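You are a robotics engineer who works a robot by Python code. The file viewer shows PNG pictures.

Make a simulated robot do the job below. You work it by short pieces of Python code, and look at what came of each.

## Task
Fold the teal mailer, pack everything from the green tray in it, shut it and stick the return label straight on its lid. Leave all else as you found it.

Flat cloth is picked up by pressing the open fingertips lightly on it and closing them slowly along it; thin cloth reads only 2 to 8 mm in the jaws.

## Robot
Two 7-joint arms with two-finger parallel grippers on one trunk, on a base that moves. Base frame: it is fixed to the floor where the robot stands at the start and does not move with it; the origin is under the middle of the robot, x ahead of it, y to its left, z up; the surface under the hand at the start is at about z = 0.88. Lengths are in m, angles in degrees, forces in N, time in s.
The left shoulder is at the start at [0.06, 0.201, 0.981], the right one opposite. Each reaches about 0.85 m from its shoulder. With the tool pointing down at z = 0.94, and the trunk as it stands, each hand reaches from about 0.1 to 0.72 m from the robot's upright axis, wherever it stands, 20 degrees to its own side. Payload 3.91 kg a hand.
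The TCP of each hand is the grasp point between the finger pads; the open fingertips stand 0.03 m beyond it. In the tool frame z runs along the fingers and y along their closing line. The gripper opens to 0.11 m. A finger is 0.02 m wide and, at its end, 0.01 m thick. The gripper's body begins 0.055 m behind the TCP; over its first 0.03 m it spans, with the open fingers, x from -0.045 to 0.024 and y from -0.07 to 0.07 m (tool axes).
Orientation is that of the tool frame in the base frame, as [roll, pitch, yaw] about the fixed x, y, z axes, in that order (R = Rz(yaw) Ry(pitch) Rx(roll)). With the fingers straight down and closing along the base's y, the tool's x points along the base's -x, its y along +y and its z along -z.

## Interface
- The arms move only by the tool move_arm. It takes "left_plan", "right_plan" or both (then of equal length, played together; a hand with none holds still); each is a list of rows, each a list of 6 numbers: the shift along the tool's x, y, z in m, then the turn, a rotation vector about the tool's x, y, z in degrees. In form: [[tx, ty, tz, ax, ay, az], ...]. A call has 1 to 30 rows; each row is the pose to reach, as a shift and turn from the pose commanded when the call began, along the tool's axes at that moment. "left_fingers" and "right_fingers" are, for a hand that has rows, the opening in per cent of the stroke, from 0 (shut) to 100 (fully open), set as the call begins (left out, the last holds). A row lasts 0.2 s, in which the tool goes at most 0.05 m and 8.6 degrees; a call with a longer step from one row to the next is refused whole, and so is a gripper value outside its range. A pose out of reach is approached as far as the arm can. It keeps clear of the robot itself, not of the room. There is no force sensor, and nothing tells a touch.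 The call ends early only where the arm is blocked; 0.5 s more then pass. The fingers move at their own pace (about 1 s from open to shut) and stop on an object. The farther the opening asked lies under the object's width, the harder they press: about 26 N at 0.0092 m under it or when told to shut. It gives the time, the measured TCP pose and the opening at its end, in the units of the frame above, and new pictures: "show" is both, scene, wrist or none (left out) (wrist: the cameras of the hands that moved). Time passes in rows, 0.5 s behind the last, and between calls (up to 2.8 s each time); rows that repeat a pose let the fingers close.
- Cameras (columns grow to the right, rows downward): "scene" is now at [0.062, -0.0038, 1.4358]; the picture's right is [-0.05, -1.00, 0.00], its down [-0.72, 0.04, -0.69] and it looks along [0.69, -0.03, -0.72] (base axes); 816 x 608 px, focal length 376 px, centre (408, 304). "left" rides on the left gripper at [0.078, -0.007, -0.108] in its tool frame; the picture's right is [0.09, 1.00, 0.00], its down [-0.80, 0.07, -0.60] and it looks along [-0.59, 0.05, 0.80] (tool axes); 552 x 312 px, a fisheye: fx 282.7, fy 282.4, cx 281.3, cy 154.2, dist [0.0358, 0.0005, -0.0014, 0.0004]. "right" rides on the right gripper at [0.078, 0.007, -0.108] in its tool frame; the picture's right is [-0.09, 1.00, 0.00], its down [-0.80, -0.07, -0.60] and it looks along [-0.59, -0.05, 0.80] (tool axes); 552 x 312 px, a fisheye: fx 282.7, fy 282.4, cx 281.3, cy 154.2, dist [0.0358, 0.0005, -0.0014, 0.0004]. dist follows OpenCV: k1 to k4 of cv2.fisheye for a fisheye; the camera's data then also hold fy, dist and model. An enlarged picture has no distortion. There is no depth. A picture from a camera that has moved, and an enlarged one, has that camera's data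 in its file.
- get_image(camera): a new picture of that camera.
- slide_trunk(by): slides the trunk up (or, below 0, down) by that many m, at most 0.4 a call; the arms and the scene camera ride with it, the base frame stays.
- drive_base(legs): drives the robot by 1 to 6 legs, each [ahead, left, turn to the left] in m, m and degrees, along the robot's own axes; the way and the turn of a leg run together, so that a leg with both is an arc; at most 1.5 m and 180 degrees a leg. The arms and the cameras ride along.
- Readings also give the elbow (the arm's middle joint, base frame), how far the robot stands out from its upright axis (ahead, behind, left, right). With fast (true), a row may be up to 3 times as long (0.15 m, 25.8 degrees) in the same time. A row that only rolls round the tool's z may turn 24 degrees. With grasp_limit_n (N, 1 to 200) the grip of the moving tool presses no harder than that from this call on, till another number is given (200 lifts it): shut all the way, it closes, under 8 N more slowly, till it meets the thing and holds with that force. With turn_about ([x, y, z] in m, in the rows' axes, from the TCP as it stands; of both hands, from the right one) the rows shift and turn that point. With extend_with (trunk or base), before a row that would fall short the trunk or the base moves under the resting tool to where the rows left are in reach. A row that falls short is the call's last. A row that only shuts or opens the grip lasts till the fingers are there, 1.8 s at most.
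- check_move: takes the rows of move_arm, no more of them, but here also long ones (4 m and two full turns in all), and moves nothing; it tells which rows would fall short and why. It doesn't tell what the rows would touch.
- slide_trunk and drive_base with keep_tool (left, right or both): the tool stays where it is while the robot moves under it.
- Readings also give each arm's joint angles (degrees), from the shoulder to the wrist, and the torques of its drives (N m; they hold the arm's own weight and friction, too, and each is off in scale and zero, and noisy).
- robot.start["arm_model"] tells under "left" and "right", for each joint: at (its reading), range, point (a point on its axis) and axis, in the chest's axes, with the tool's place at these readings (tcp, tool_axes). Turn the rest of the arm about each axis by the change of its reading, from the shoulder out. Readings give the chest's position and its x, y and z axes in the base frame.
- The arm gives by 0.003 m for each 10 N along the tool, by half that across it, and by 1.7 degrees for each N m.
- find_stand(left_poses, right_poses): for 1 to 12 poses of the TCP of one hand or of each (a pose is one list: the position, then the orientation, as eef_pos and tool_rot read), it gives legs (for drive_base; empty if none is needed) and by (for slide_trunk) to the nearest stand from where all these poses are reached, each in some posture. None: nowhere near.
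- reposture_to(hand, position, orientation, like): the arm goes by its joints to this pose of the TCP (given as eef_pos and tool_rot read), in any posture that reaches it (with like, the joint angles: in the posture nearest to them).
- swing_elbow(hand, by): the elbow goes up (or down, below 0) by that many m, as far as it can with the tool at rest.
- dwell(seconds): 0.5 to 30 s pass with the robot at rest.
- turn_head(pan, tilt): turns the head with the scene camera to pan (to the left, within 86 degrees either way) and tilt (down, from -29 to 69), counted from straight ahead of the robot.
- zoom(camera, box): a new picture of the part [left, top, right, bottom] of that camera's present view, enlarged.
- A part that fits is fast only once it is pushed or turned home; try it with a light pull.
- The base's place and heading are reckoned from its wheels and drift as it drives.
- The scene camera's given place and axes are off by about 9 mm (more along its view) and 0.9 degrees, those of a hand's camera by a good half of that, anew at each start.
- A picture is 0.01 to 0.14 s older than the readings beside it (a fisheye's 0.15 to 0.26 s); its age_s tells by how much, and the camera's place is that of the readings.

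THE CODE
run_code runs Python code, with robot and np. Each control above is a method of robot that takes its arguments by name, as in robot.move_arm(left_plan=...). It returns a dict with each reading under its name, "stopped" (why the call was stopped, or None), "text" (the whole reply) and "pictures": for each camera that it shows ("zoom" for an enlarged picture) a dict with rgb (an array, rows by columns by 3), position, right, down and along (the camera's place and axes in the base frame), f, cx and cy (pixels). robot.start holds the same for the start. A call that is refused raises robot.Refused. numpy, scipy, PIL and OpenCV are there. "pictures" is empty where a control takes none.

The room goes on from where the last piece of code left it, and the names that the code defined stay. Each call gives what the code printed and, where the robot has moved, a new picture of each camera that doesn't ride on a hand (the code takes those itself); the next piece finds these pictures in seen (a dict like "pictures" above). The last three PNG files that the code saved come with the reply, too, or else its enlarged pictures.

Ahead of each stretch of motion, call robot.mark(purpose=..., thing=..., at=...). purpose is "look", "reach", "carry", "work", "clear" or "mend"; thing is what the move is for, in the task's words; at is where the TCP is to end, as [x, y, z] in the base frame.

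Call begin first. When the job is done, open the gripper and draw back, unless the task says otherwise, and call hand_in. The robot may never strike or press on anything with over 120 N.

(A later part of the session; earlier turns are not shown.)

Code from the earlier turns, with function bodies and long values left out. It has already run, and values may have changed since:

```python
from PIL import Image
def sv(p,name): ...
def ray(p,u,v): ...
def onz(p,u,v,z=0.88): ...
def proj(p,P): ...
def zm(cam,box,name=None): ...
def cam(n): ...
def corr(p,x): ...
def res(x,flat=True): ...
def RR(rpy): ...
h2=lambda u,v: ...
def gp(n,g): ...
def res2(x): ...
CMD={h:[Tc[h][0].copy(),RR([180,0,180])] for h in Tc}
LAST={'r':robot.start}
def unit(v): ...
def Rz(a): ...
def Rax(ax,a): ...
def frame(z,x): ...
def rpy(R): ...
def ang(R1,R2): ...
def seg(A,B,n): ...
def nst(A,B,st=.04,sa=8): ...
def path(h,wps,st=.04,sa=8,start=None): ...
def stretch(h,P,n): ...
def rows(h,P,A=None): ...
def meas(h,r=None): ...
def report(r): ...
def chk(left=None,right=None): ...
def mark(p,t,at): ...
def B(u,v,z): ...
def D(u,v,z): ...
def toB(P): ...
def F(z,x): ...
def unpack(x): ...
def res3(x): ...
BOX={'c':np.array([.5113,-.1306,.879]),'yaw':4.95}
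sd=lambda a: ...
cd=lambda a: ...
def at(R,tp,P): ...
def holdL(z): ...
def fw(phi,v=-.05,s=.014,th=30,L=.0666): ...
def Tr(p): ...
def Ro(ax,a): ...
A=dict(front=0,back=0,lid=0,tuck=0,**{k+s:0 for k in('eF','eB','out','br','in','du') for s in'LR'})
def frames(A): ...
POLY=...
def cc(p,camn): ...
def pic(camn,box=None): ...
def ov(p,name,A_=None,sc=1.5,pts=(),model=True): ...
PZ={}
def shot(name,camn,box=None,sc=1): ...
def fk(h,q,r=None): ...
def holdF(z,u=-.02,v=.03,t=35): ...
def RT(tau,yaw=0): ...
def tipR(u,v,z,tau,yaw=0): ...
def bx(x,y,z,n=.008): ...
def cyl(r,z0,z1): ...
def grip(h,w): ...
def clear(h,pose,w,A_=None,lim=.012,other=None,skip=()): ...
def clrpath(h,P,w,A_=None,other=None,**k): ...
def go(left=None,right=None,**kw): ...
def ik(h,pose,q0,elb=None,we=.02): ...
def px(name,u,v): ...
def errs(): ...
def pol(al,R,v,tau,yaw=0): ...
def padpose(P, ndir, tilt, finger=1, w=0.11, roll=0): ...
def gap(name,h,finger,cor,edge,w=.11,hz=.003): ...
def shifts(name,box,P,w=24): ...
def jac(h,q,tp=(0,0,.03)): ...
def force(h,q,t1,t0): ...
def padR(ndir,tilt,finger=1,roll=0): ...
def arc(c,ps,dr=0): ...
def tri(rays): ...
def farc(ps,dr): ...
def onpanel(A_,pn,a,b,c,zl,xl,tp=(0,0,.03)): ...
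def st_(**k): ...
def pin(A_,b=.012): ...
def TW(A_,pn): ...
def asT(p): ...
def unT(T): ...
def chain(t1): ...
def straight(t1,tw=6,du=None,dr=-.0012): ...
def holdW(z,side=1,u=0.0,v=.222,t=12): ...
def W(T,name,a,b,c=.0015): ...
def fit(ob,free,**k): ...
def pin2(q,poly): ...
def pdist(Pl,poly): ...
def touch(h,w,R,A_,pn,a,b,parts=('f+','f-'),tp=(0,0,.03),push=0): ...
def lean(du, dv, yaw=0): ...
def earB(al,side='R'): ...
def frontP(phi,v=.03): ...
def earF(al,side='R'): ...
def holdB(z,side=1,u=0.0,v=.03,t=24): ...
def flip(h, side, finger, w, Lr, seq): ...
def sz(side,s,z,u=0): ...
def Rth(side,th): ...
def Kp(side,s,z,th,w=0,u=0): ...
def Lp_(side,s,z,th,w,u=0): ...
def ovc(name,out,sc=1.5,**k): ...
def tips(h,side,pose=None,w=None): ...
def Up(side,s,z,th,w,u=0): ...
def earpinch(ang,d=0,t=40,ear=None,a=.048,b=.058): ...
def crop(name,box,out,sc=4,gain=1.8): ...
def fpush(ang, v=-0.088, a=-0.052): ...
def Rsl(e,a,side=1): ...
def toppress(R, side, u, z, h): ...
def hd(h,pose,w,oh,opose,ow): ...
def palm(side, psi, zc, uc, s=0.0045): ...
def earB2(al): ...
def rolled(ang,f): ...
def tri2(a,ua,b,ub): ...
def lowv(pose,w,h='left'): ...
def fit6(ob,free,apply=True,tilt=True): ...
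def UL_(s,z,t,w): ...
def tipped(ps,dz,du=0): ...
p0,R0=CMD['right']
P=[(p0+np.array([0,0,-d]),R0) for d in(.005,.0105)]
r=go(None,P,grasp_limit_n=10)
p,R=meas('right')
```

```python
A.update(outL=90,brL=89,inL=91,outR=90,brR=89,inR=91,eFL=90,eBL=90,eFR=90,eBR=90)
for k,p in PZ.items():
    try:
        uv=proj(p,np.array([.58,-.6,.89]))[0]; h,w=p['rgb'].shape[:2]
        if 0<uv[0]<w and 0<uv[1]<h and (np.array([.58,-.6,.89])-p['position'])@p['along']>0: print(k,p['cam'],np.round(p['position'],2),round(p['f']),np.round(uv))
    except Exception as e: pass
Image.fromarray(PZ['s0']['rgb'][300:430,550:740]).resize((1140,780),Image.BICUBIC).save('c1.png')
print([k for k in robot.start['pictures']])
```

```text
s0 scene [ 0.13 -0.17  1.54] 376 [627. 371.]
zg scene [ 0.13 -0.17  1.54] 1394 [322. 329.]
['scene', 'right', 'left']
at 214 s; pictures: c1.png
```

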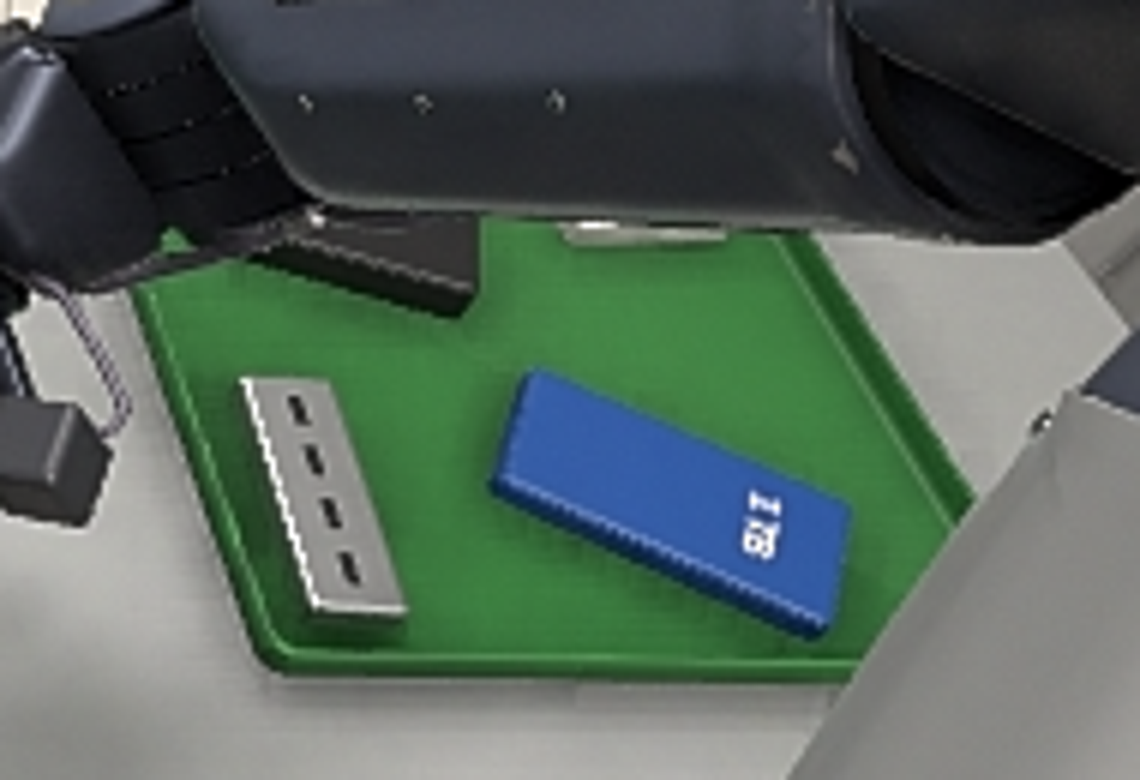

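```python
q=cc(PZ['s0'],'scene')
def rect(q,pts,z):
    P=np.array([onz(q,u,v,z) for u,v in pts]); c=P.mean(0)
    e1=((P[1]-P[0])+(P[2]-P[3]))/2; e2=((P[3]-P[0])+(P[2]-P[1]))/2
    print('c',np.round(c,4),'e1 %.4f @%.1f'%(np.linalg.norm(e1),np.degrees(np.arctan2(e1[1],e1[0]))),'e2 %.4f @%.1f'%(np.linalg.norm(e2),np.degrees(np.arctan2(e2[1],e2[0]))))
    return P
f=lambda L:[(550+(u+.5)/6-.5,300+(v+.5)/6-.5) for u,v in L]
rect(q,f([(533,365),(853,505),(828,625),(490,473)]),.896)
rect(q,f([(240,378),(328,380),(407,608),(315,608)]),.895)
rect(q,[(585,323),(629,332),(629,346),(582,338)],.912)
rect(q,[(639,325),(666,325),(673,337),(645,337)],.898)
rect(q,[(565,321),(678,323),(728,412),(596,411)],.897)
```

```text
c [ 0.5371 -0.6605  0.896 ] e1 0.0995 @-121.3 e2 0.0533 @146.1
c [ 0.533  -0.5452  0.895 ] e1 0.0296 @-88.5 e2 0.0868 @178.5
c [ 0.6379 -0.5781  0.912 ] e1 0.0917 @-102.2 e2 0.0432 @158.3
c [ 0.6645 -0.7001  0.898 ] e1 0.0608 @-87.6 e2 0.0340 @-179.6
c [ 0.5794 -0.6335  0.897 ] e1 0.2487 @-88.5 e2 0.2180 @179.6
at 214 s; pictures: none, as the robot has not moved
```

```python
def Rdown(a): return frame(np.array([0,0,-1.]),np.array([cd(a),sd(a),0]))
def flapR(side,A_,t):
    s='L' if side>0 else 'R'; T=TW(A_,'du'+s); x,y=T[:3,0],T[:3,1]*side
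    return frame(-(cd(t)*x+sd(t)*y),-sd(t)*x+cd(t)*y),T
def flapP(side,gam,lid=None,d=0,t=35,a=.108,b=.046):
    s='L' if side>0 else 'R'; kw={'du'+s:gam}
    if lid is not None: kw['lid']=lid
    R,T=flapR(side,st_(**kw),t)
    return ((T@np.array([a,side*b,0,1]))[:3]-d*R[:,2],R)
pl,Rl=CMD['left']; pr,Rr=CMD['right']
pl1=pl+np.array([0,0,.0125]); pr1=pr+np.array([0,0,.018])
mark('clear','teal mailer: ease off both side walls',pl1)
go([(pl1-[0,0,.004],Rl),(pl1,Rl)],[(pr1-[0,0,.006],Rr),(pr1,Rr)],quiet=True,grasp_limit_n=200)
waitL=flapP(1,A['duL'],d=.075); waitL=(waitL[0]+D(-.005,.03,-.01),waitL[1])
hov=(np.array([.535,-.655,1.03]),Rdown(238))
a=(pl1+[0,0,.004],Rl); b=(pr1+[0,0,.004],Rr)
ml=seg(a,waitL,4); mr=seg(b,hov,4)
PL=path('left',[a,(a[0]-Rl[:,2]*.045+[0,0,.005],Rl),(a[0]-Rl[:,2]*.08+[0,0,.012],Rl),(B(-.03,.165,.17),ml[0][1]),(B(.01,.215,.205),ml[2][1]),waitL],st=.045)
PR=path('right',[b,(b[0]-Rr[:,2]*.045+[0,0,.005],Rr),(b[0]-Rr[:,2]*.08+[0,0,.012],Rr),(B(-.055,-.17,.15),mr[0][1]),(np.array([.52,-.53,1.045]),mr[2][1]),hov],st=.045)
print([clear('left',p_,.035) for p_ in PL]); print([clear('right',p_,.075) for p_ in PR])
chk(PL,PR)
```

```text
[{'f-:base': 12, 'f-:brL': 11, 'f-:inL': 9, 'body:eFL': 8, 'body:outL': 5, 'body:brL': 3, 'body:inL': 4}, {'f-:brL': 11, 'f-:inL': 9}, {'f-:brL': 11, 'f-:inL': 9}, {}, {}, {}, {}, {}, {}, {}, {}, {}, {}, {}, {}, {}]
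[{'f+:base': 10, 'body:eFR': 8, 'body:outR': 4, 'body:brR': 3, 'body:inR': 5}, {}, {}, {}, {}, {}, {}, {}, {}, {}, {}, {}, {}]
every row is in reach
at 215 s; pictures: scene
```

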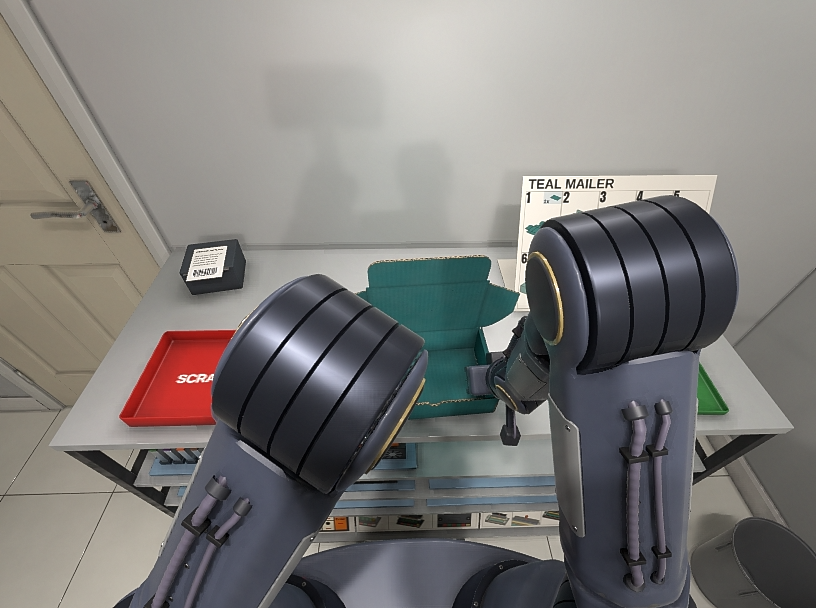

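```python
mark('clear','teal mailer: let go of the side walls',PL[2][0])
go(PL[:1]*2,PR[:1]*2,lf=32,rf=68,quiet=True)
mark('reach','blue 1 TB drive in the green tray',hov[0])
go(PL[1:],PR[1:])
shot('zb','scene',(330,240,530,430)); shot('r0','right',sc=2); shot('l0','left',sc=2)
```

```text
left pos [0.5565 0.0287 1.1057] err mm [ 1.3 -2.6 -1.2] rot err [ 0.1 -0.2 -0.1] w 0.0352 q [-18.6, 24.4, -26.0, 86.9, 27.4, 69.5, -103.1]
right pos [ 0.5364 -0.6578  1.0304] err mm [ 1.4 -2.8  0.4] rot err [0.1 0.1 0. ] w 0.0747 q [2.9, 29.7, -49.8, 77.1, 9.1, 67.8, -101.1]
at 221 s; pictures: scene, zb.png, r0.png, l0.png
```

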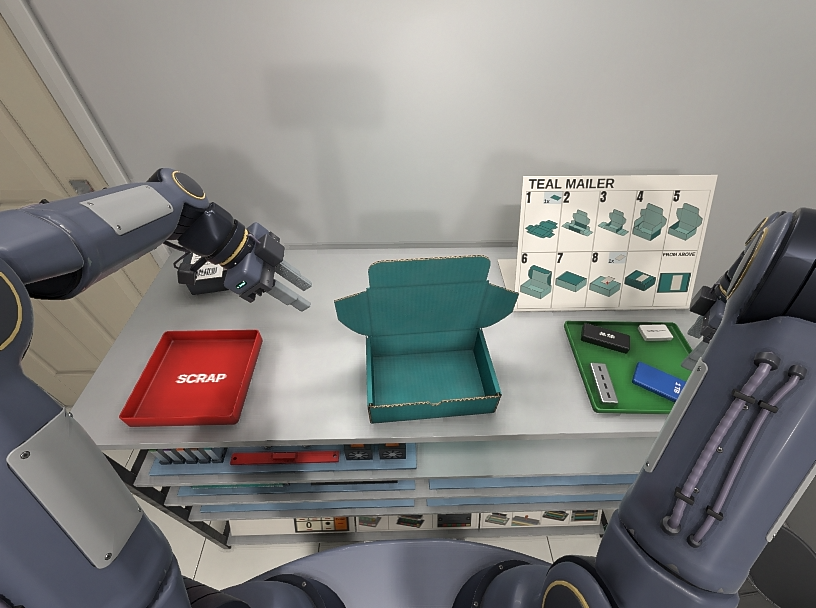

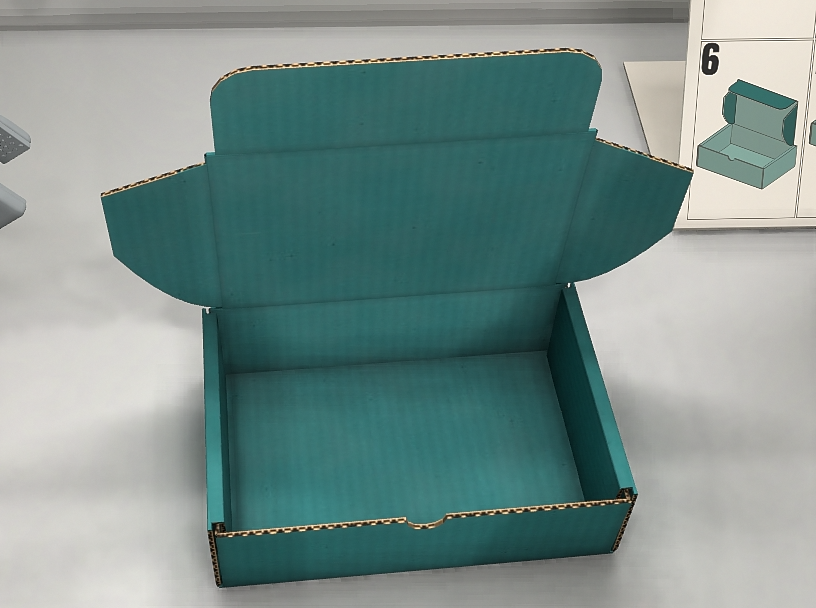

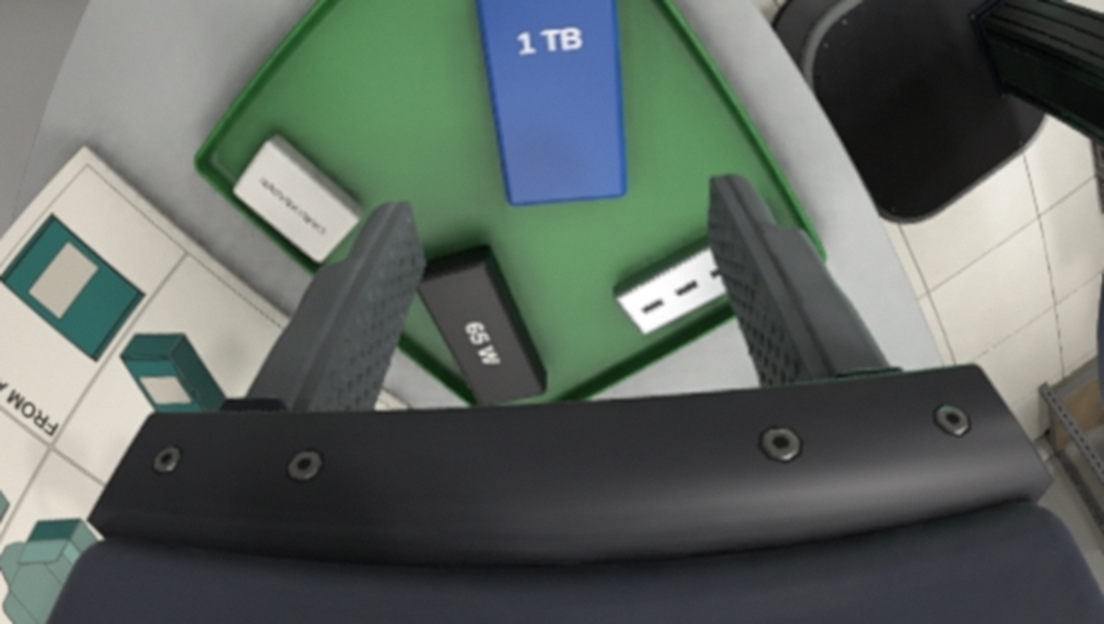

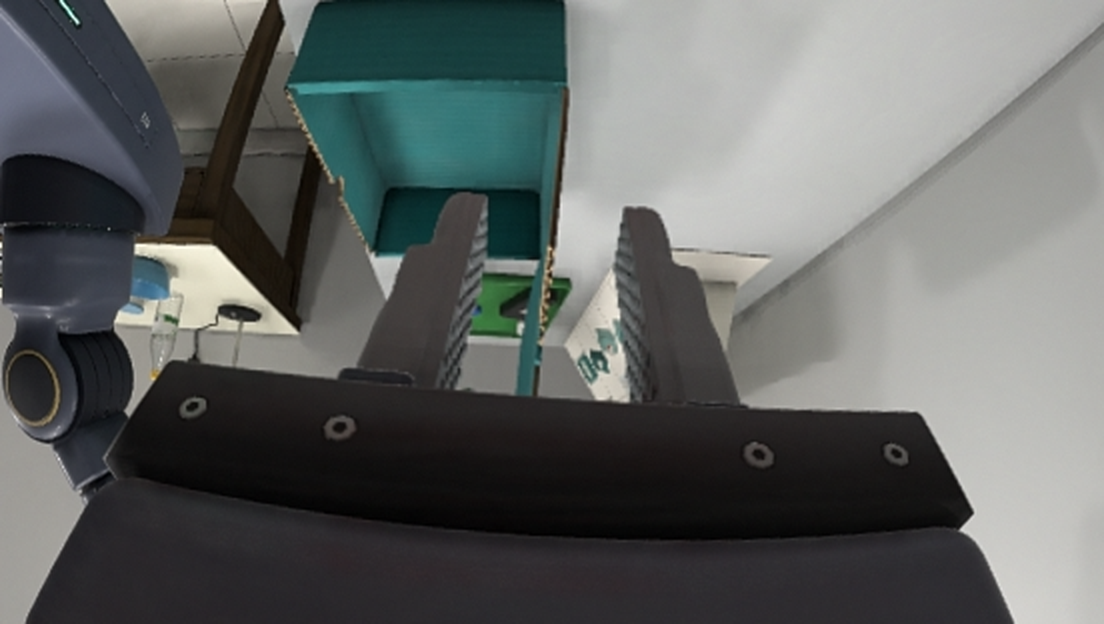

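```python
for h in('left','right'): CMD[h]=[*meas(h)]
shot('zg','scene',(555,305,735,425)); shot('rg','right',(80,0,430,215)); shot('zp','scene',(510,240,700,315))
```

```text
at 221 s; pictures: zg.png, rg.png, zp.png
```

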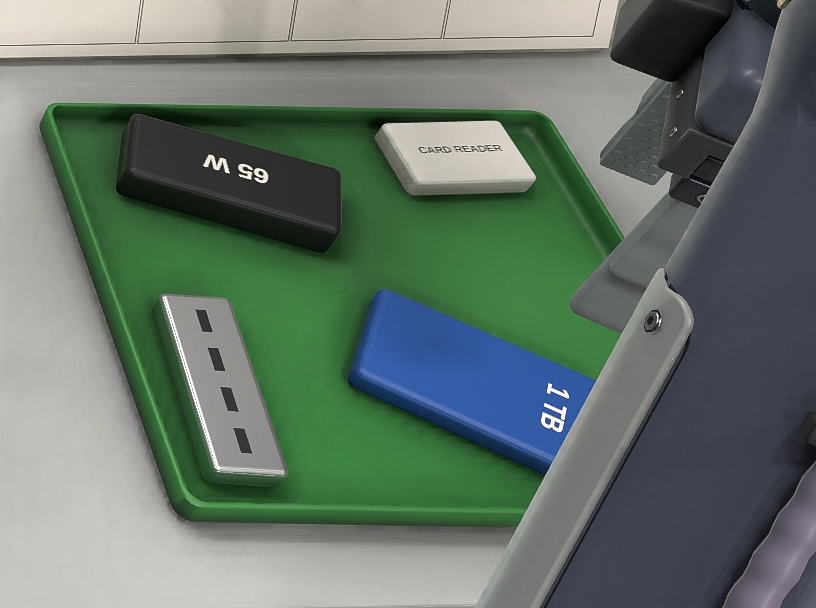

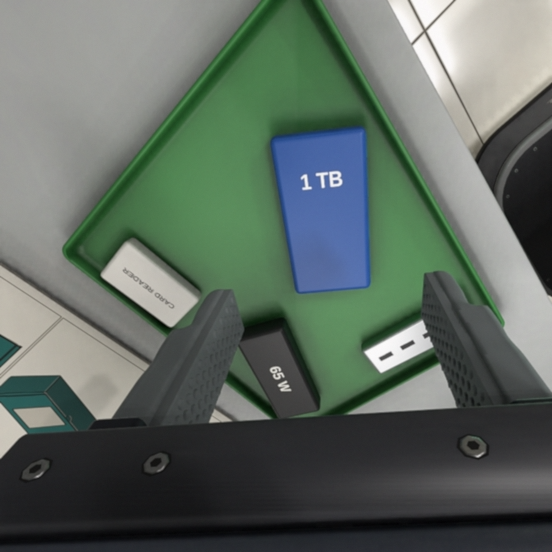

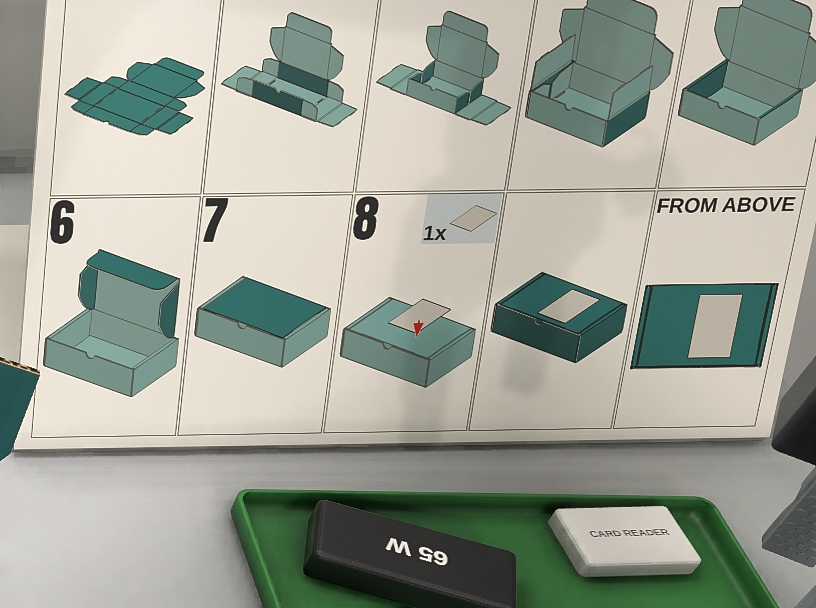

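```python
for nm,ua,ub in(('drive',(385,291),(298,291)),('drive',(353,371),(369,286)),('drive txt',(554,408),(321,181)),('chg',(332,233),(282,329)),('chg',(120,176),(318,407)),('chg txt',(236,168),(279,379)),('card',(535,178),(134,239)),('card',(497,121),(102,275)),('card',(382,123),(171,327)),('hub',(228,298),(365,351)),('hub',(162,296),(381,372)),('hub port',(204,321),(386,356)),('tray',(541,113),(67,250))):
    P,g=tri2('zg',ua,'rg',ub); print(nm,np.round(P,4),round(g*1000,1))
```

```text
drive [ 0.5815 -0.6341  0.8962] 0.2
drive [ 0.5386 -0.6051  0.8948] 1.6
drive txt [ 0.5225 -0.682   0.8982] 0.3
chg [ 0.6102 -0.6186  0.9009] 0.5
chg [ 0.6432 -0.5321  0.8966] 0.3
chg txt [ 0.644  -0.5842  0.9045] 0.3
card [ 0.6462 -0.7292  0.8979] 4.6
card [ 0.6857 -0.7282  0.8962] 0.5
card [ 0.682  -0.6708  0.8962] 0.4
hub [ 0.5724 -0.5603  0.8984] 1.6
hub [ 0.5741 -0.532   0.8963] 0.9
hub port [ 0.5606 -0.5458  0.8982] 0.1
tray [ 0.6916 -0.7533  0.8944] 3.4
at 221 s; pictures: none, as the robot has not moved
```

```python
qs=cc(PZ['zg'],'scene'); qr=cc(PZ['rg'],'right')
print('drive'); rect(qr,[(271,137),(367,126),(371,288),(297,294)],.896)
print('charger'); rect(qs,[(131,113),(343,169),(333,234),(118,176)],.903)
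print('card'); rect(qs,[(380,122),(498,120),(537,179),(416,185)],.8965); rect(qr,[(171,329),(100,275),(133,237),(200,297)],.8965)
print('hub'); rect(qs,[(160,295),(229,297),(289,475),(216,474)],.898)
print('tray inner rim'); [print(np.round(onz(qs,u,v,.897),4)) for u,v in((53,108),(538,116),(190,503),(117,300))]
print('item feet (z if vertical)')
def zfoot(q,top,zt,foot):
    P=onz(q,*top,zt); o,d=ray(q,*foot); t=np.linalg.lstsq(d[:2,None],(P-o)[:2],rcond=None)[0][0]; return round(float((o+t*d)[2]),4)
print(zfoot(qs,(333,234),.903,(325,252)),zfoot(qs,(289,475),.898,(282,487)),zfoot(qs,(416,185),.8965,(410,196)))
ovc('zb','o1',1.5)
fit6([('zb','front',0,-.1134,611,552,-1),('zb','front',0,.1134,222,587,-1),('zb','front',-.0666,.1134,217,536),('zb','front',-.0666,-.1134,629,500),('zb','outL',-.075,.0685,211,530),('zb','outR',-.075,-.0685,635,495),('zb','base',.0735,None,400,361,1),('zb','back',.0666,None,400,297,1),('zb','lid',.144,None,400,142,1),('zb','tuck',.06,None,400,59),('zb','duL',.1175,.059,102,196),('zb','duR',.1175,-.059,693,172),('l0','duL',.1175,.059,542,325),('l0','outL',.075,.0685,564,88),('l0','outL',-.075,.0685,292,82),('l0','duL',.063,.059,553,250)],['front','back','lid','tuck','duL','duR'],tilt=False)
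```

```text
drive
c [ 0.5344 -0.6604  0.896 ] e1 0.0546 @148.2 e2 0.0991 @58.2
charger
c [ 0.6425 -0.5814  0.903 ] e1 0.0956 @-108.7 e2 0.0433 @155.5
card
c [ 0.6656 -0.7007  0.8965] e1 0.0595 @-85.2 e2 0.0380 @-176.2
c [ 0.664  -0.701   0.8965] e1 0.0579 @-87.9 e2 0.0415 @-175.6
hub
c [ 0.5297 -0.5441  0.898 ] e1 0.0305 @-89.1 e2 0.0886 @177.9
tray inner rim
[ 0.6846 -0.5105  0.897 ]
[ 0.6895 -0.7494  0.897 ]
[ 0.4719 -0.5132  0.897 ]
[ 0.5711 -0.5107  0.897 ]
item feet (z if vertical)
0.8906 0.889 0.8887
shift mm,yaw,roll [-1.6 -4.3 -2.   0. ] {'front': 88.1, 'back': 91.2, 'lid': -11.7, 'tuck': 36.5, 'duL': 38.0, 'duR': 36.8} res [  0.5   6.6   1.1  -2.3  -0.5  -4.5   2.4   3.8  -0.5  -4.    2.1   3.5   0.4  -2.6  20.8   0.   16.5  -3.2  -3.3  -2.4  -0.4 -19.5   2.4   2.3   0.5   2.1
 -14.4 -40.5]
{'c': array([ 0.5236, -0.203 ,  0.8797]), 'yaw': 5.553464535630143}
at 221 s; pictures: o1.png
```

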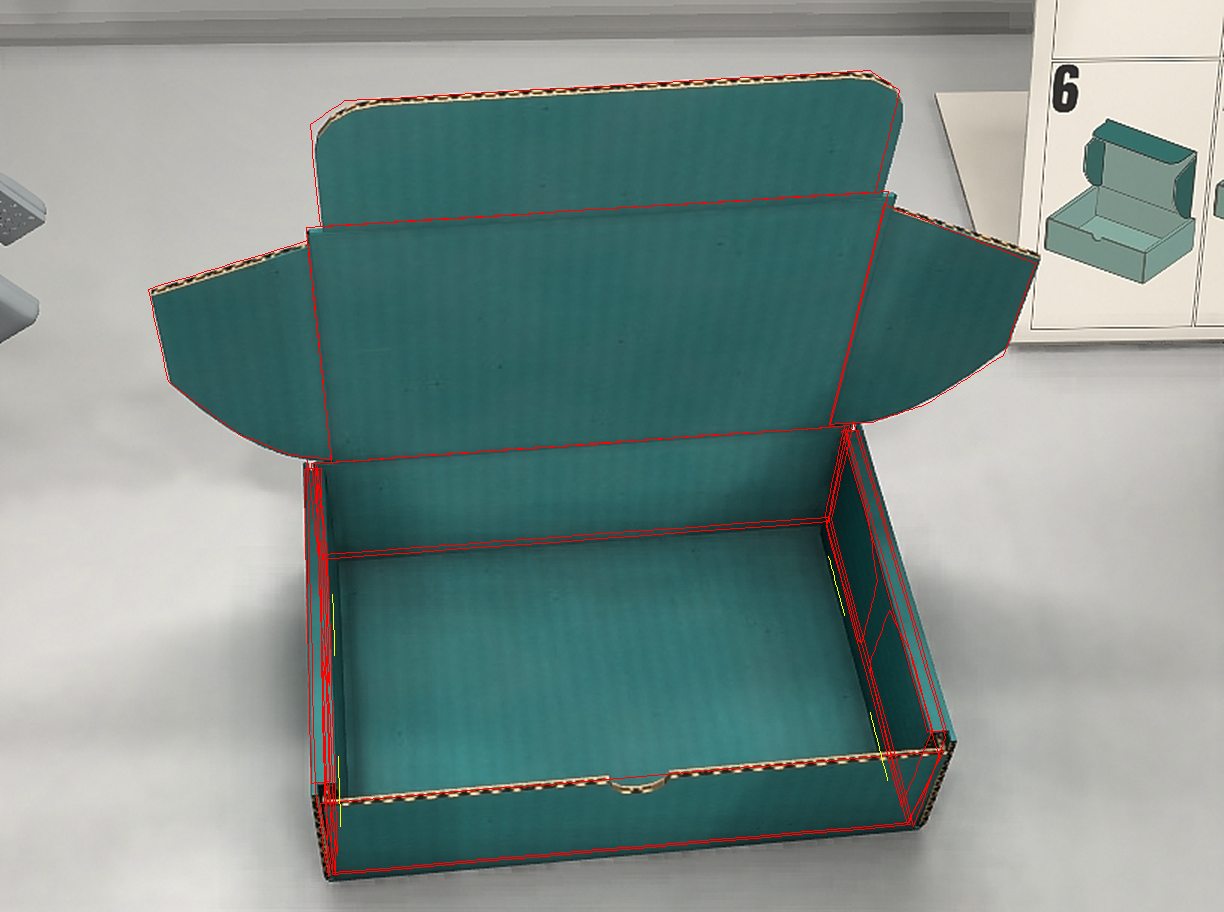

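```python
A.update(front=85,back=89,lid=4,tuck=0,duL=1,duR=16)
fit6([('zb','front',0,-.1134,611,552,-1),('zb','front',0,.1134,222,587,-1),('zb','front',-.0666,.1134,217,536),('zb','front',-.0666,-.1134,629,500),('zb','outL',-.075,.0685,211,530),('zb','outR',-.075,-.0685,635,495),('zb','base',.0735,None,400,361,1),('zb','back',.0666,None,400,297,1),('zb','lid',.144,None,400,142,1),('zb','tuck',.06,None,400,59),('zb','duL',.1175,.059,102,196),('zb','duR',.1175,-.059,693,172),('l0','outL',.075,.0685,564,88),('l0','outL',-.075,.0685,292,82)],['front','back','lid','duL','duR'],tilt=False)
ovc('l0','o1',2)
```

```text
shift mm,yaw,roll [ 0.9  2.9  1.9 -0. ] {'front': 87.0, 'back': 89.3, 'lid': 4.3, 'duL': 3.5, 'duR': 12.7} res [-1.   1.8  0.9  0.3 -0.7 -0.8  1.2  0.4 -0.8 -1.4  0.4 -1.3  1.5  0.2 -0.1  0.2 -0.3  0.   0.6 -0.   0.3 -1.5 -2.1  1.9]
{'c': array([ 0.5245, -0.2001,  0.8797]), 'yaw': 7.444106356445782}
at 221 s; pictures: o1.png
```

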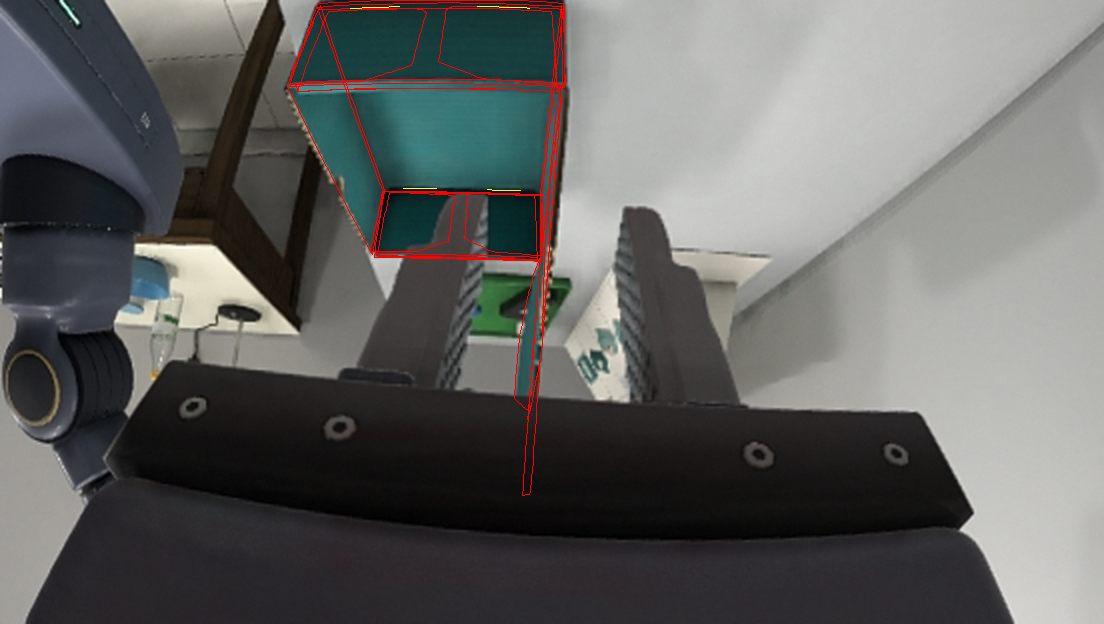

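```python
PIT=8
def gpose(xy,a,ztip):
    R=Rdown(a); R=Rax(R[:,1],-PIT)@R
    if R[:,2]@np.array([cd(a),sd(a),0])>0: R=Rax(Rdown(a)[:,1],PIT)@Rdown(a)
    return at(R,(0,0,.025),np.array([xy[0],xy[1],ztip+.0064]))
def up(p,d): return (p[0]+np.array([0,0,d]),p[1])
def smooth(h,wps,st=.042,start=None):
    # rounded path through the way points (Chaikin on the positions), turning evenly between them
    S=[tuple(start or CMD[h])]+[tuple(w) for w in wps]
    for _ in range(2):
        N=[S[0]]
        for i in range(len(S)-1):
            q=seg(S[i],S[i+1],4)
            if i>0: N.append(q[0])
            if i<len(S)-2: N.append(q[2])
        S=N+[S[-1]]
    from scipy.spatial.transform import Rotation as Rot
    L=[max(np.linalg.norm(S[i+1][0]-S[i][0])/st,np.degrees(Rot.from_matrix(S[i][1].T@S[i+1][1]).magnitude())/7.6,1e-6) for i in range(len(S)-1)]
    C=np.r_[0,np.cumsum(L)]; n=int(np.ceil(C[-1]+.5)); out=[]
    w=np.ones(n); w[-1]=.5 if n>1 else 1; T=np.cumsum(w)/w.sum()*C[-1]
    for t in T:
        i=min(np.searchsorted(C,t)-1,len(L)-1); i=max(i,0); f=(t-C[i])/L[i]
        out.append((S[i][0]+(S[i+1][0]-S[i][0])*f,S[i][1]@Rot.from_rotvec(Rot.from_matrix(S[i][1].T@S[i+1][1]).as_rotvec()*f).as_matrix()))
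    return out
g=gpose((.5350,-.6604),238.2,.8858); print(np.round(g[1][:,2],3),np.round(g[0],4))
P=smooth('right',[up(g,.05),g],st=.035)
chk(None,P)
mark('reach','blue 1 TB drive',g[0])
go(None,P,quiet=True)
shot('r0','right',sc=2)
go(None,[g],rf=0,grasp_limit_n=15)
shot('r1','right',sc=2)
```

```text
[ 0.073  0.118 -0.99 ] [ 0.5332 -0.6634  0.917 ]
every row is in reach
left pos [0.5565 0.0286 1.1056] err mm [ 0.  -0.1 -0.1] rot err [0. 0. 0.] w 0.0352 q [-18.5, 24.4, -26.0, 87.0, 27.5, 69.4, -103.2]
right pos [ 0.5303 -0.6624  0.9185] err mm [-2.9  1.   1.5] rot err [-0.1  0.3 -0.1] w 0.0555 q [16.8, 37.6, -41.2, 82.6, 22.4, 55.0, -113.4]
at 225 s; pictures: scene, r0.png, r1.png
```

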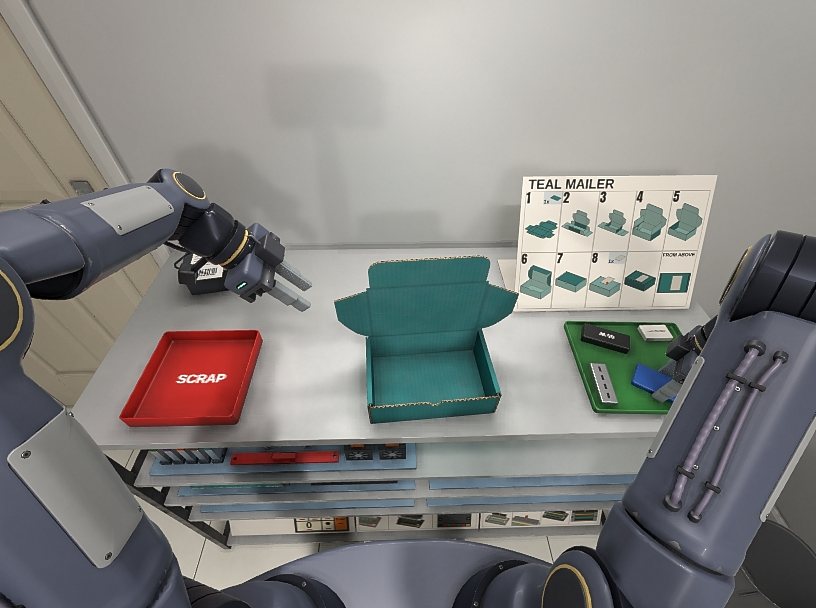

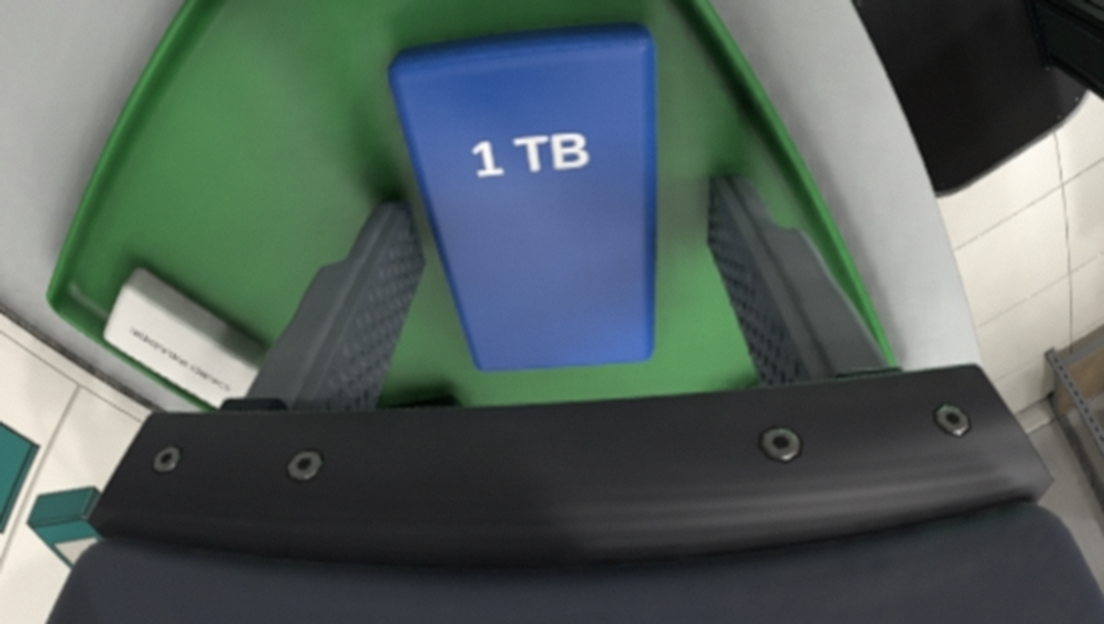

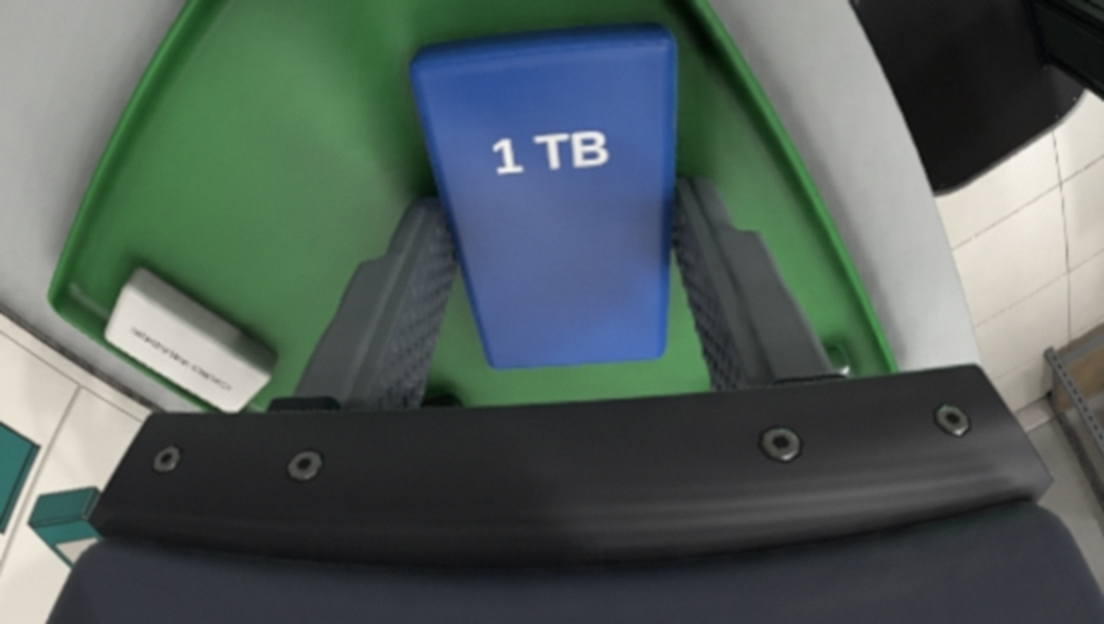

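```python
CMD['right'][0]=CMD['right'][0]+np.array([-.0015,.001,.0007])
def bpose(u,v,ztip): return gpose(B(u,v,0)[:2],BOX['yaw']+180,ztip)
def carry(pl,zt=1.02):
    g=tuple(CMD['right']); m=seg(g,pl,4)
    e=B(-.015,-.17,0); 
    return smooth('right',[(np.r_[g[0][:2],zt-.02],g[1]),(np.r_[(g[0][:2]+e[:2])/2,zt+.01],m[1][1]),(np.r_[e[:2],zt+.01],pl[1]),(np.r_[pl[0][:2]+D(-.008,0,0)[:2],zt+.005],pl[1]),up(pl,.04),pl])
def itemclear(P,g0,L,Wd,z0,z1):
    # item as a box about the grip point, carried along P
    X=bx((-L/2,L/2),(-Wd/2,Wd/2),(z0,z1),.01); a=np.degrees(np.arctan2(g0[1][1,0],g0[1][0,0]))
    c=g0[0]+g0[1]@np.array([0,0,.025]); Xw=X@Rz(a).T+np.r_[c[:2],0]; Xt=(Xw-g0[0])@g0[1]; T=frames(A); best={}
    for p,R in P:
        Pb=toB(Xt@R.T+p)
        for n,pl in POLY.items():
            if n=='base': continue
            Ti=np.linalg.inv(T[n]); d=pdist(Pb@Ti[:3,:3].T+Ti[:3,3],pl).min()
            if d<.02: best[n]=min(best.get(n,99),int(d*1000))
    return best
def pathclear(h,P,w,lim=.012):
    best={}
    for p_ in P:
        for k,v in clear(h,p_,w,lim=lim,other=(('left' if h=='right' else 'right'),tuple(CMD['left' if h=='right' else 'right']),.035)).items(): best[k]=min(best.get(k,99),v)
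    return best
pl=bpose(.002,.056,.8858); P=carry(pl)
print(len(P),itemclear(P,g,.1,.056,.883,.897),pathclear('right',P,.056),pathclear('right',[pl],.066)); chk(None,P)
```

```text
17 {} {'f+:brL': 8, 'f+:inL': 8, 'f+:base': 3, 'f+:table': 6, 'f-:base': 3, 'f-:table': 6} {'f+:base': 3, 'f+:eFL': 8, 'f+:eBL': 8, 'f+:outL': 10, 'f+:brL': 4, 'f+:inL': 4, 'f+:table': 6, 'f-:base': 3, 'f-:table': 6}
every row is in reach
at 225 s; pictures: scene
```

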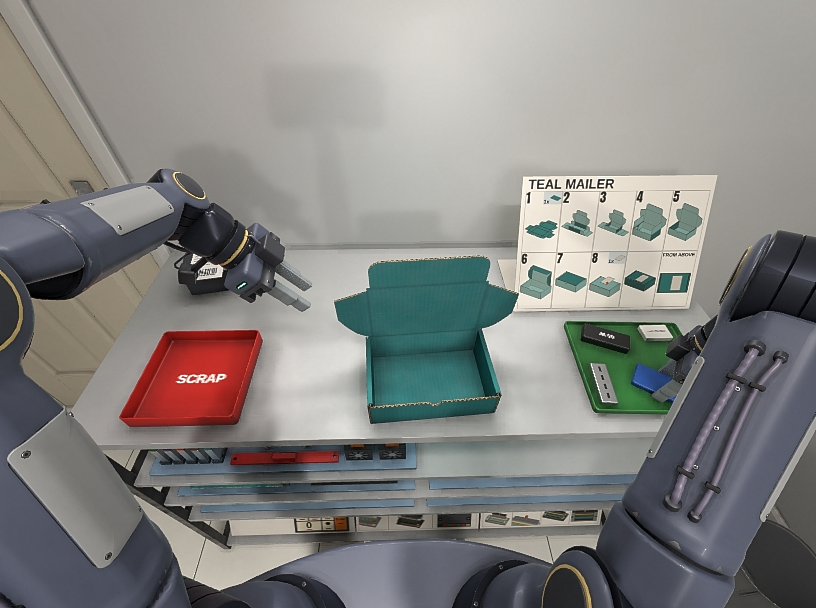

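```python
pl=bpose(.002,.054,.8858); P=carry(pl)
mark('carry','blue 1 TB drive into the teal mailer',pl[0])
go(None,P)
print(np.round(toB(meas('right')[0]),4),LAST['r']['right_joint torques'])
shot('r0','right',sc=2); shot('zg','scene',(555,305,735,425))
```

```text
left pos [0.5545 0.0309 1.1076] err mm [-2.   2.2  1.9] rot err [-0.2 -0.  -0.1] w 0.0352 q [-18.5, 24.4, -26.0, 87.1, 27.5, 69.3, -103.3]
right pos [ 0.5158 -0.1448  0.9159] err mm [-0.2  2.  -1.1] rot err [-0.2  0.2 -0.1] w 0.0555 q [-60.6, 57.0, -46.4, 102.6, 27.7, 37.2, 2.9]
[-0.0015  0.056   0.0362] [-2.02, -11.1, -1.4, -3.85, -0.09, -0.1, -0.2]
at 229 s; pictures: scene, r0.png, zg.png
```

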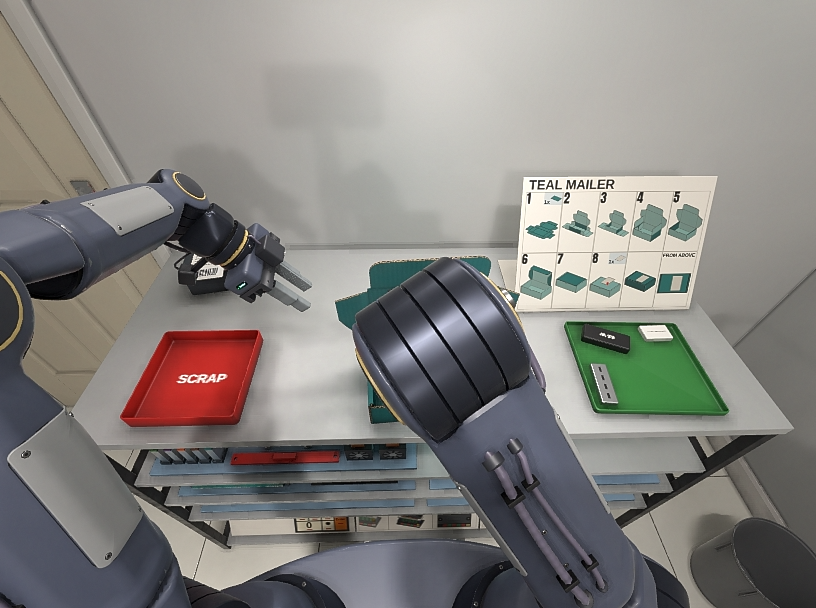

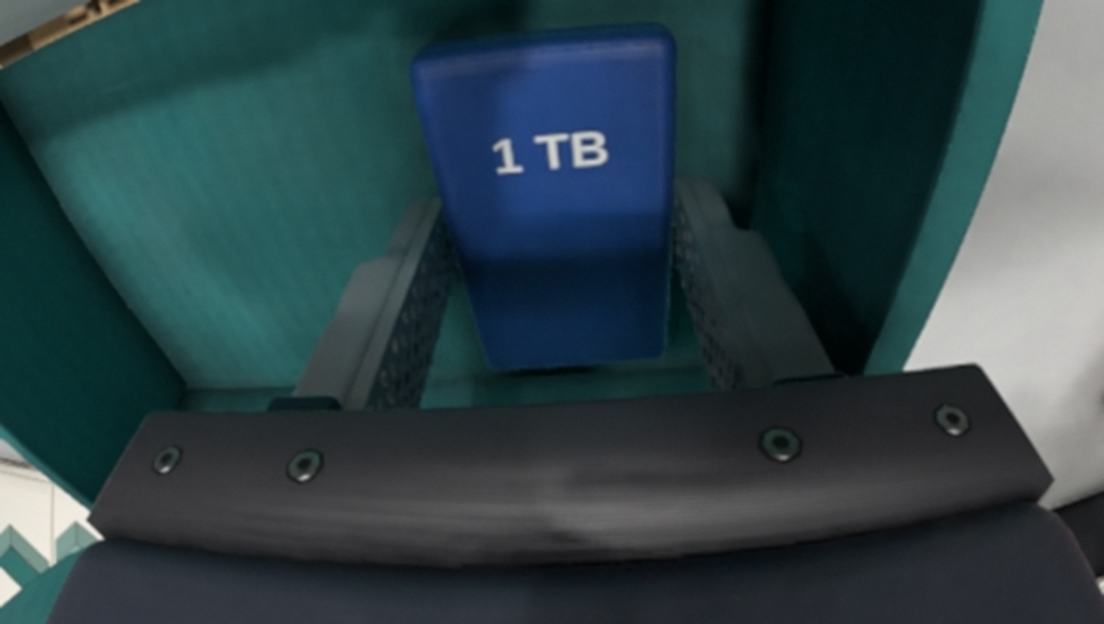

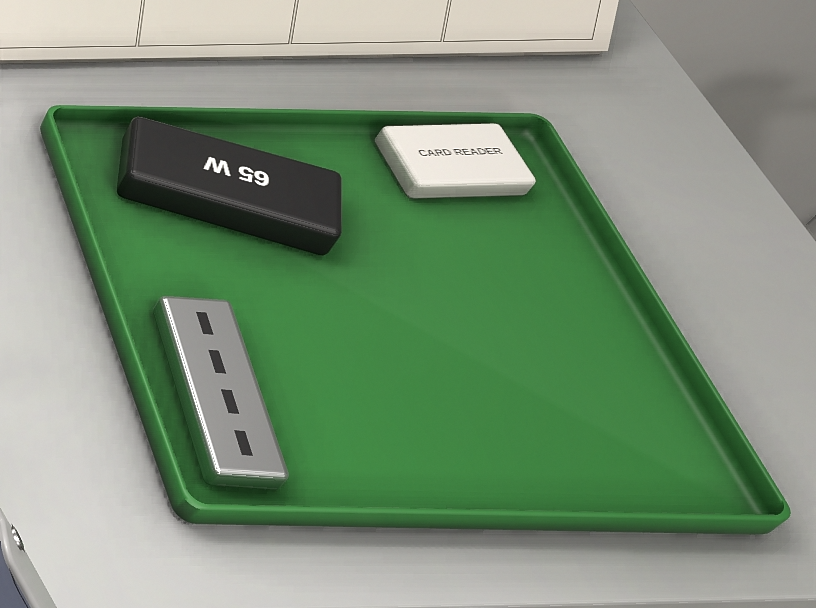

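```python
def fetch(g,dz=.045,zt=1.012):
    c=tuple(CMD['right']); e=B(-.015,-.17,0); m=seg(c,g,4)
    return smooth('right',[(np.r_[c[0][:2]+D(-.006,0,0)[:2],zt-.005],c[1]),(np.r_[e[:2],zt+.005],c[1]),(np.r_[(g[0][:2]+e[:2])/2+[-.02,0],zt+.005],m[1][1]),(np.r_[g[0][:2],zt],g[1]),up(g,dz)])
mark('clear','blue 1 TB drive',pl[0]+[0,0,.09])
go(None,[up(pl,-.0005)],rf=58,quiet=True)
g=gpose((.6425+.004*cd(251),-.5814+.004*sd(251)),251,.8885); P=fetch(g)
print(pathclear('right',P[1:],.064)); chk(None,P+[g])
mark('reach','black 65 W charger',g[0])
go(None,P)
shot('r0','right',sc=2); shot('zb','scene',(350,310,520,430))
```

```text
{}
every row is in reach
left pos [0.555  0.0286 1.1068] err mm [-1.5 -0.1  1.1] rot err [-0.   0.1 -0.1] w 0.0352 q [-18.5, 24.3, -26.0, 87.1, 27.4, 69.3, -103.2]
right pos [ 0.6389 -0.5886  0.9625] err mm [-1.2 -0.1 -2.2] rot err [-0.1  0.3  0.1] w 0.0636 q [9.3, 44.0, -36.1, 64.9, 16.8, 67.4, -106.5]
at 233 s; pictures: scene, r0.png, zb.png
```

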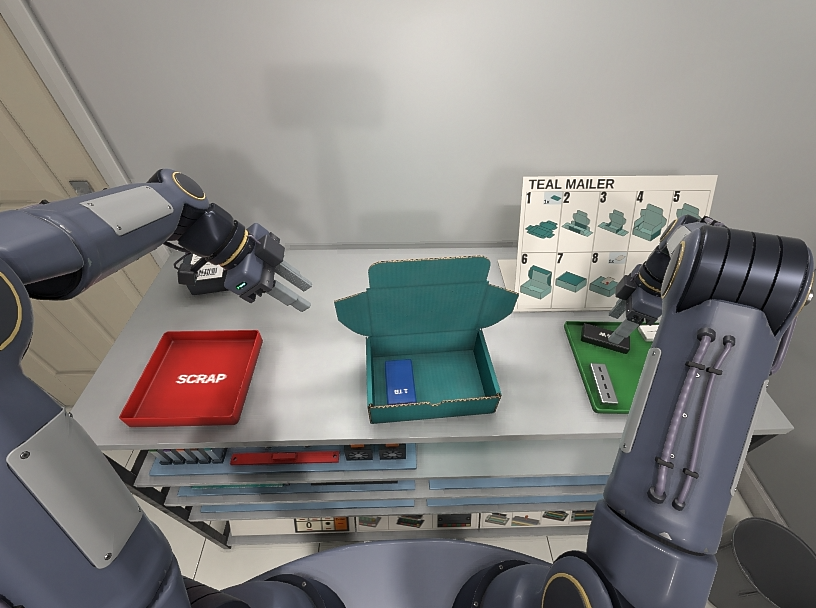

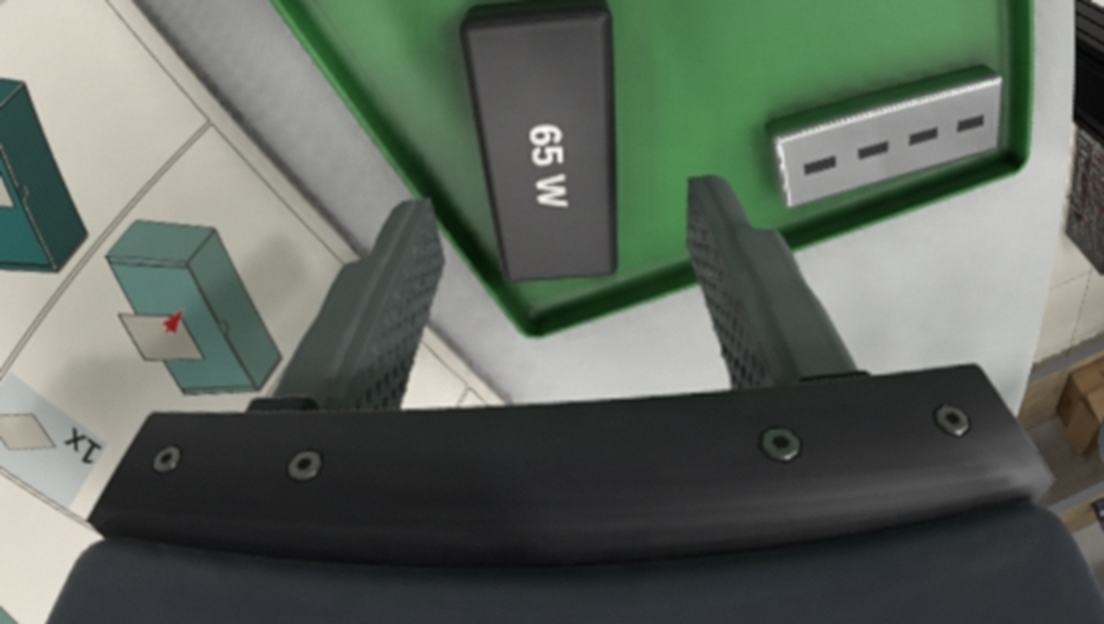

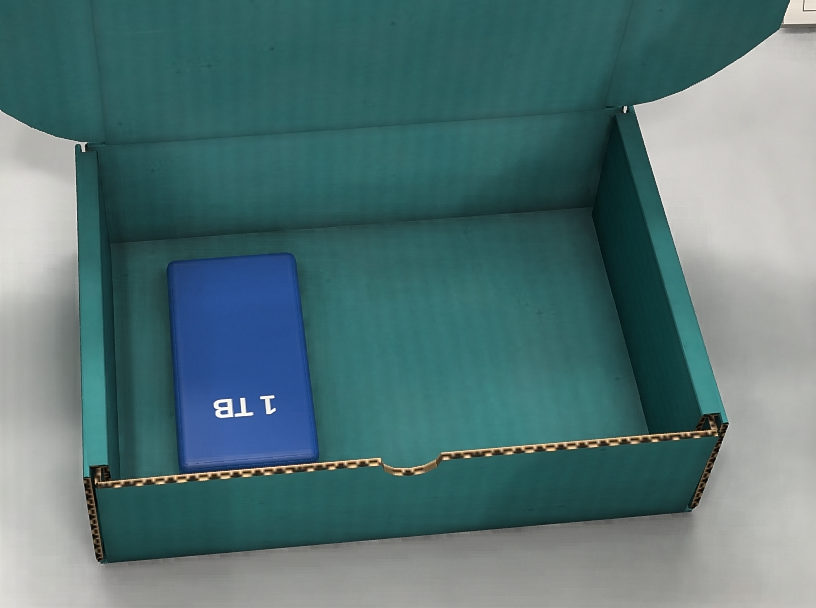

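```python
qr=cc(PZ['r0'],'right'); h2=lambda L:[((u+.5)/2-.5,(v+.5)/2-.5) for u,v in L]
rect(qr,h2([(464,22),(610,10),(616,272),(506,280)]),.903)
rect(qr,h2([(776,138),(1002,76),(998,147),(789,207)]),.898)
print([np.round(onz(qr,*uv,.897),4) for uv in h2([(400,175),(530,328),(850,226),(1018,162)])])
qs=cc(PZ['zb'],'scene'); Pd=rect(qs,[(167,261),(297,252),(319,456),(180,466)],.896); print(np.round(toB(Pd),4))
```

```text
c [ 0.6421 -0.5852  0.903 ] e1 0.0386 @160.4 e2 0.0914 @69.6
c [ 0.5321 -0.5479  0.898 ] e1 0.0850 @178.1 e2 0.0287 @88.6
[array([ 0.6893, -0.5993,  0.897 ]), array([ 0.6828, -0.5174,  0.897 ]), array([ 0.5532, -0.5167,  0.897 ]), array([ 0.4788, -0.5211,  0.897 ])]
c [ 0.5191 -0.1443  0.896 ] e1 0.0552 @-83.0 e2 0.0967 @-172.8
[[ 0.0504  0.0837  0.0163]
 [ 0.0501  0.0279  0.0163]
 [-0.0467  0.0289  0.0163]
 [-0.0462  0.0835  0.0163]]
at 233 s; pictures: none, as the robot has not moved
```

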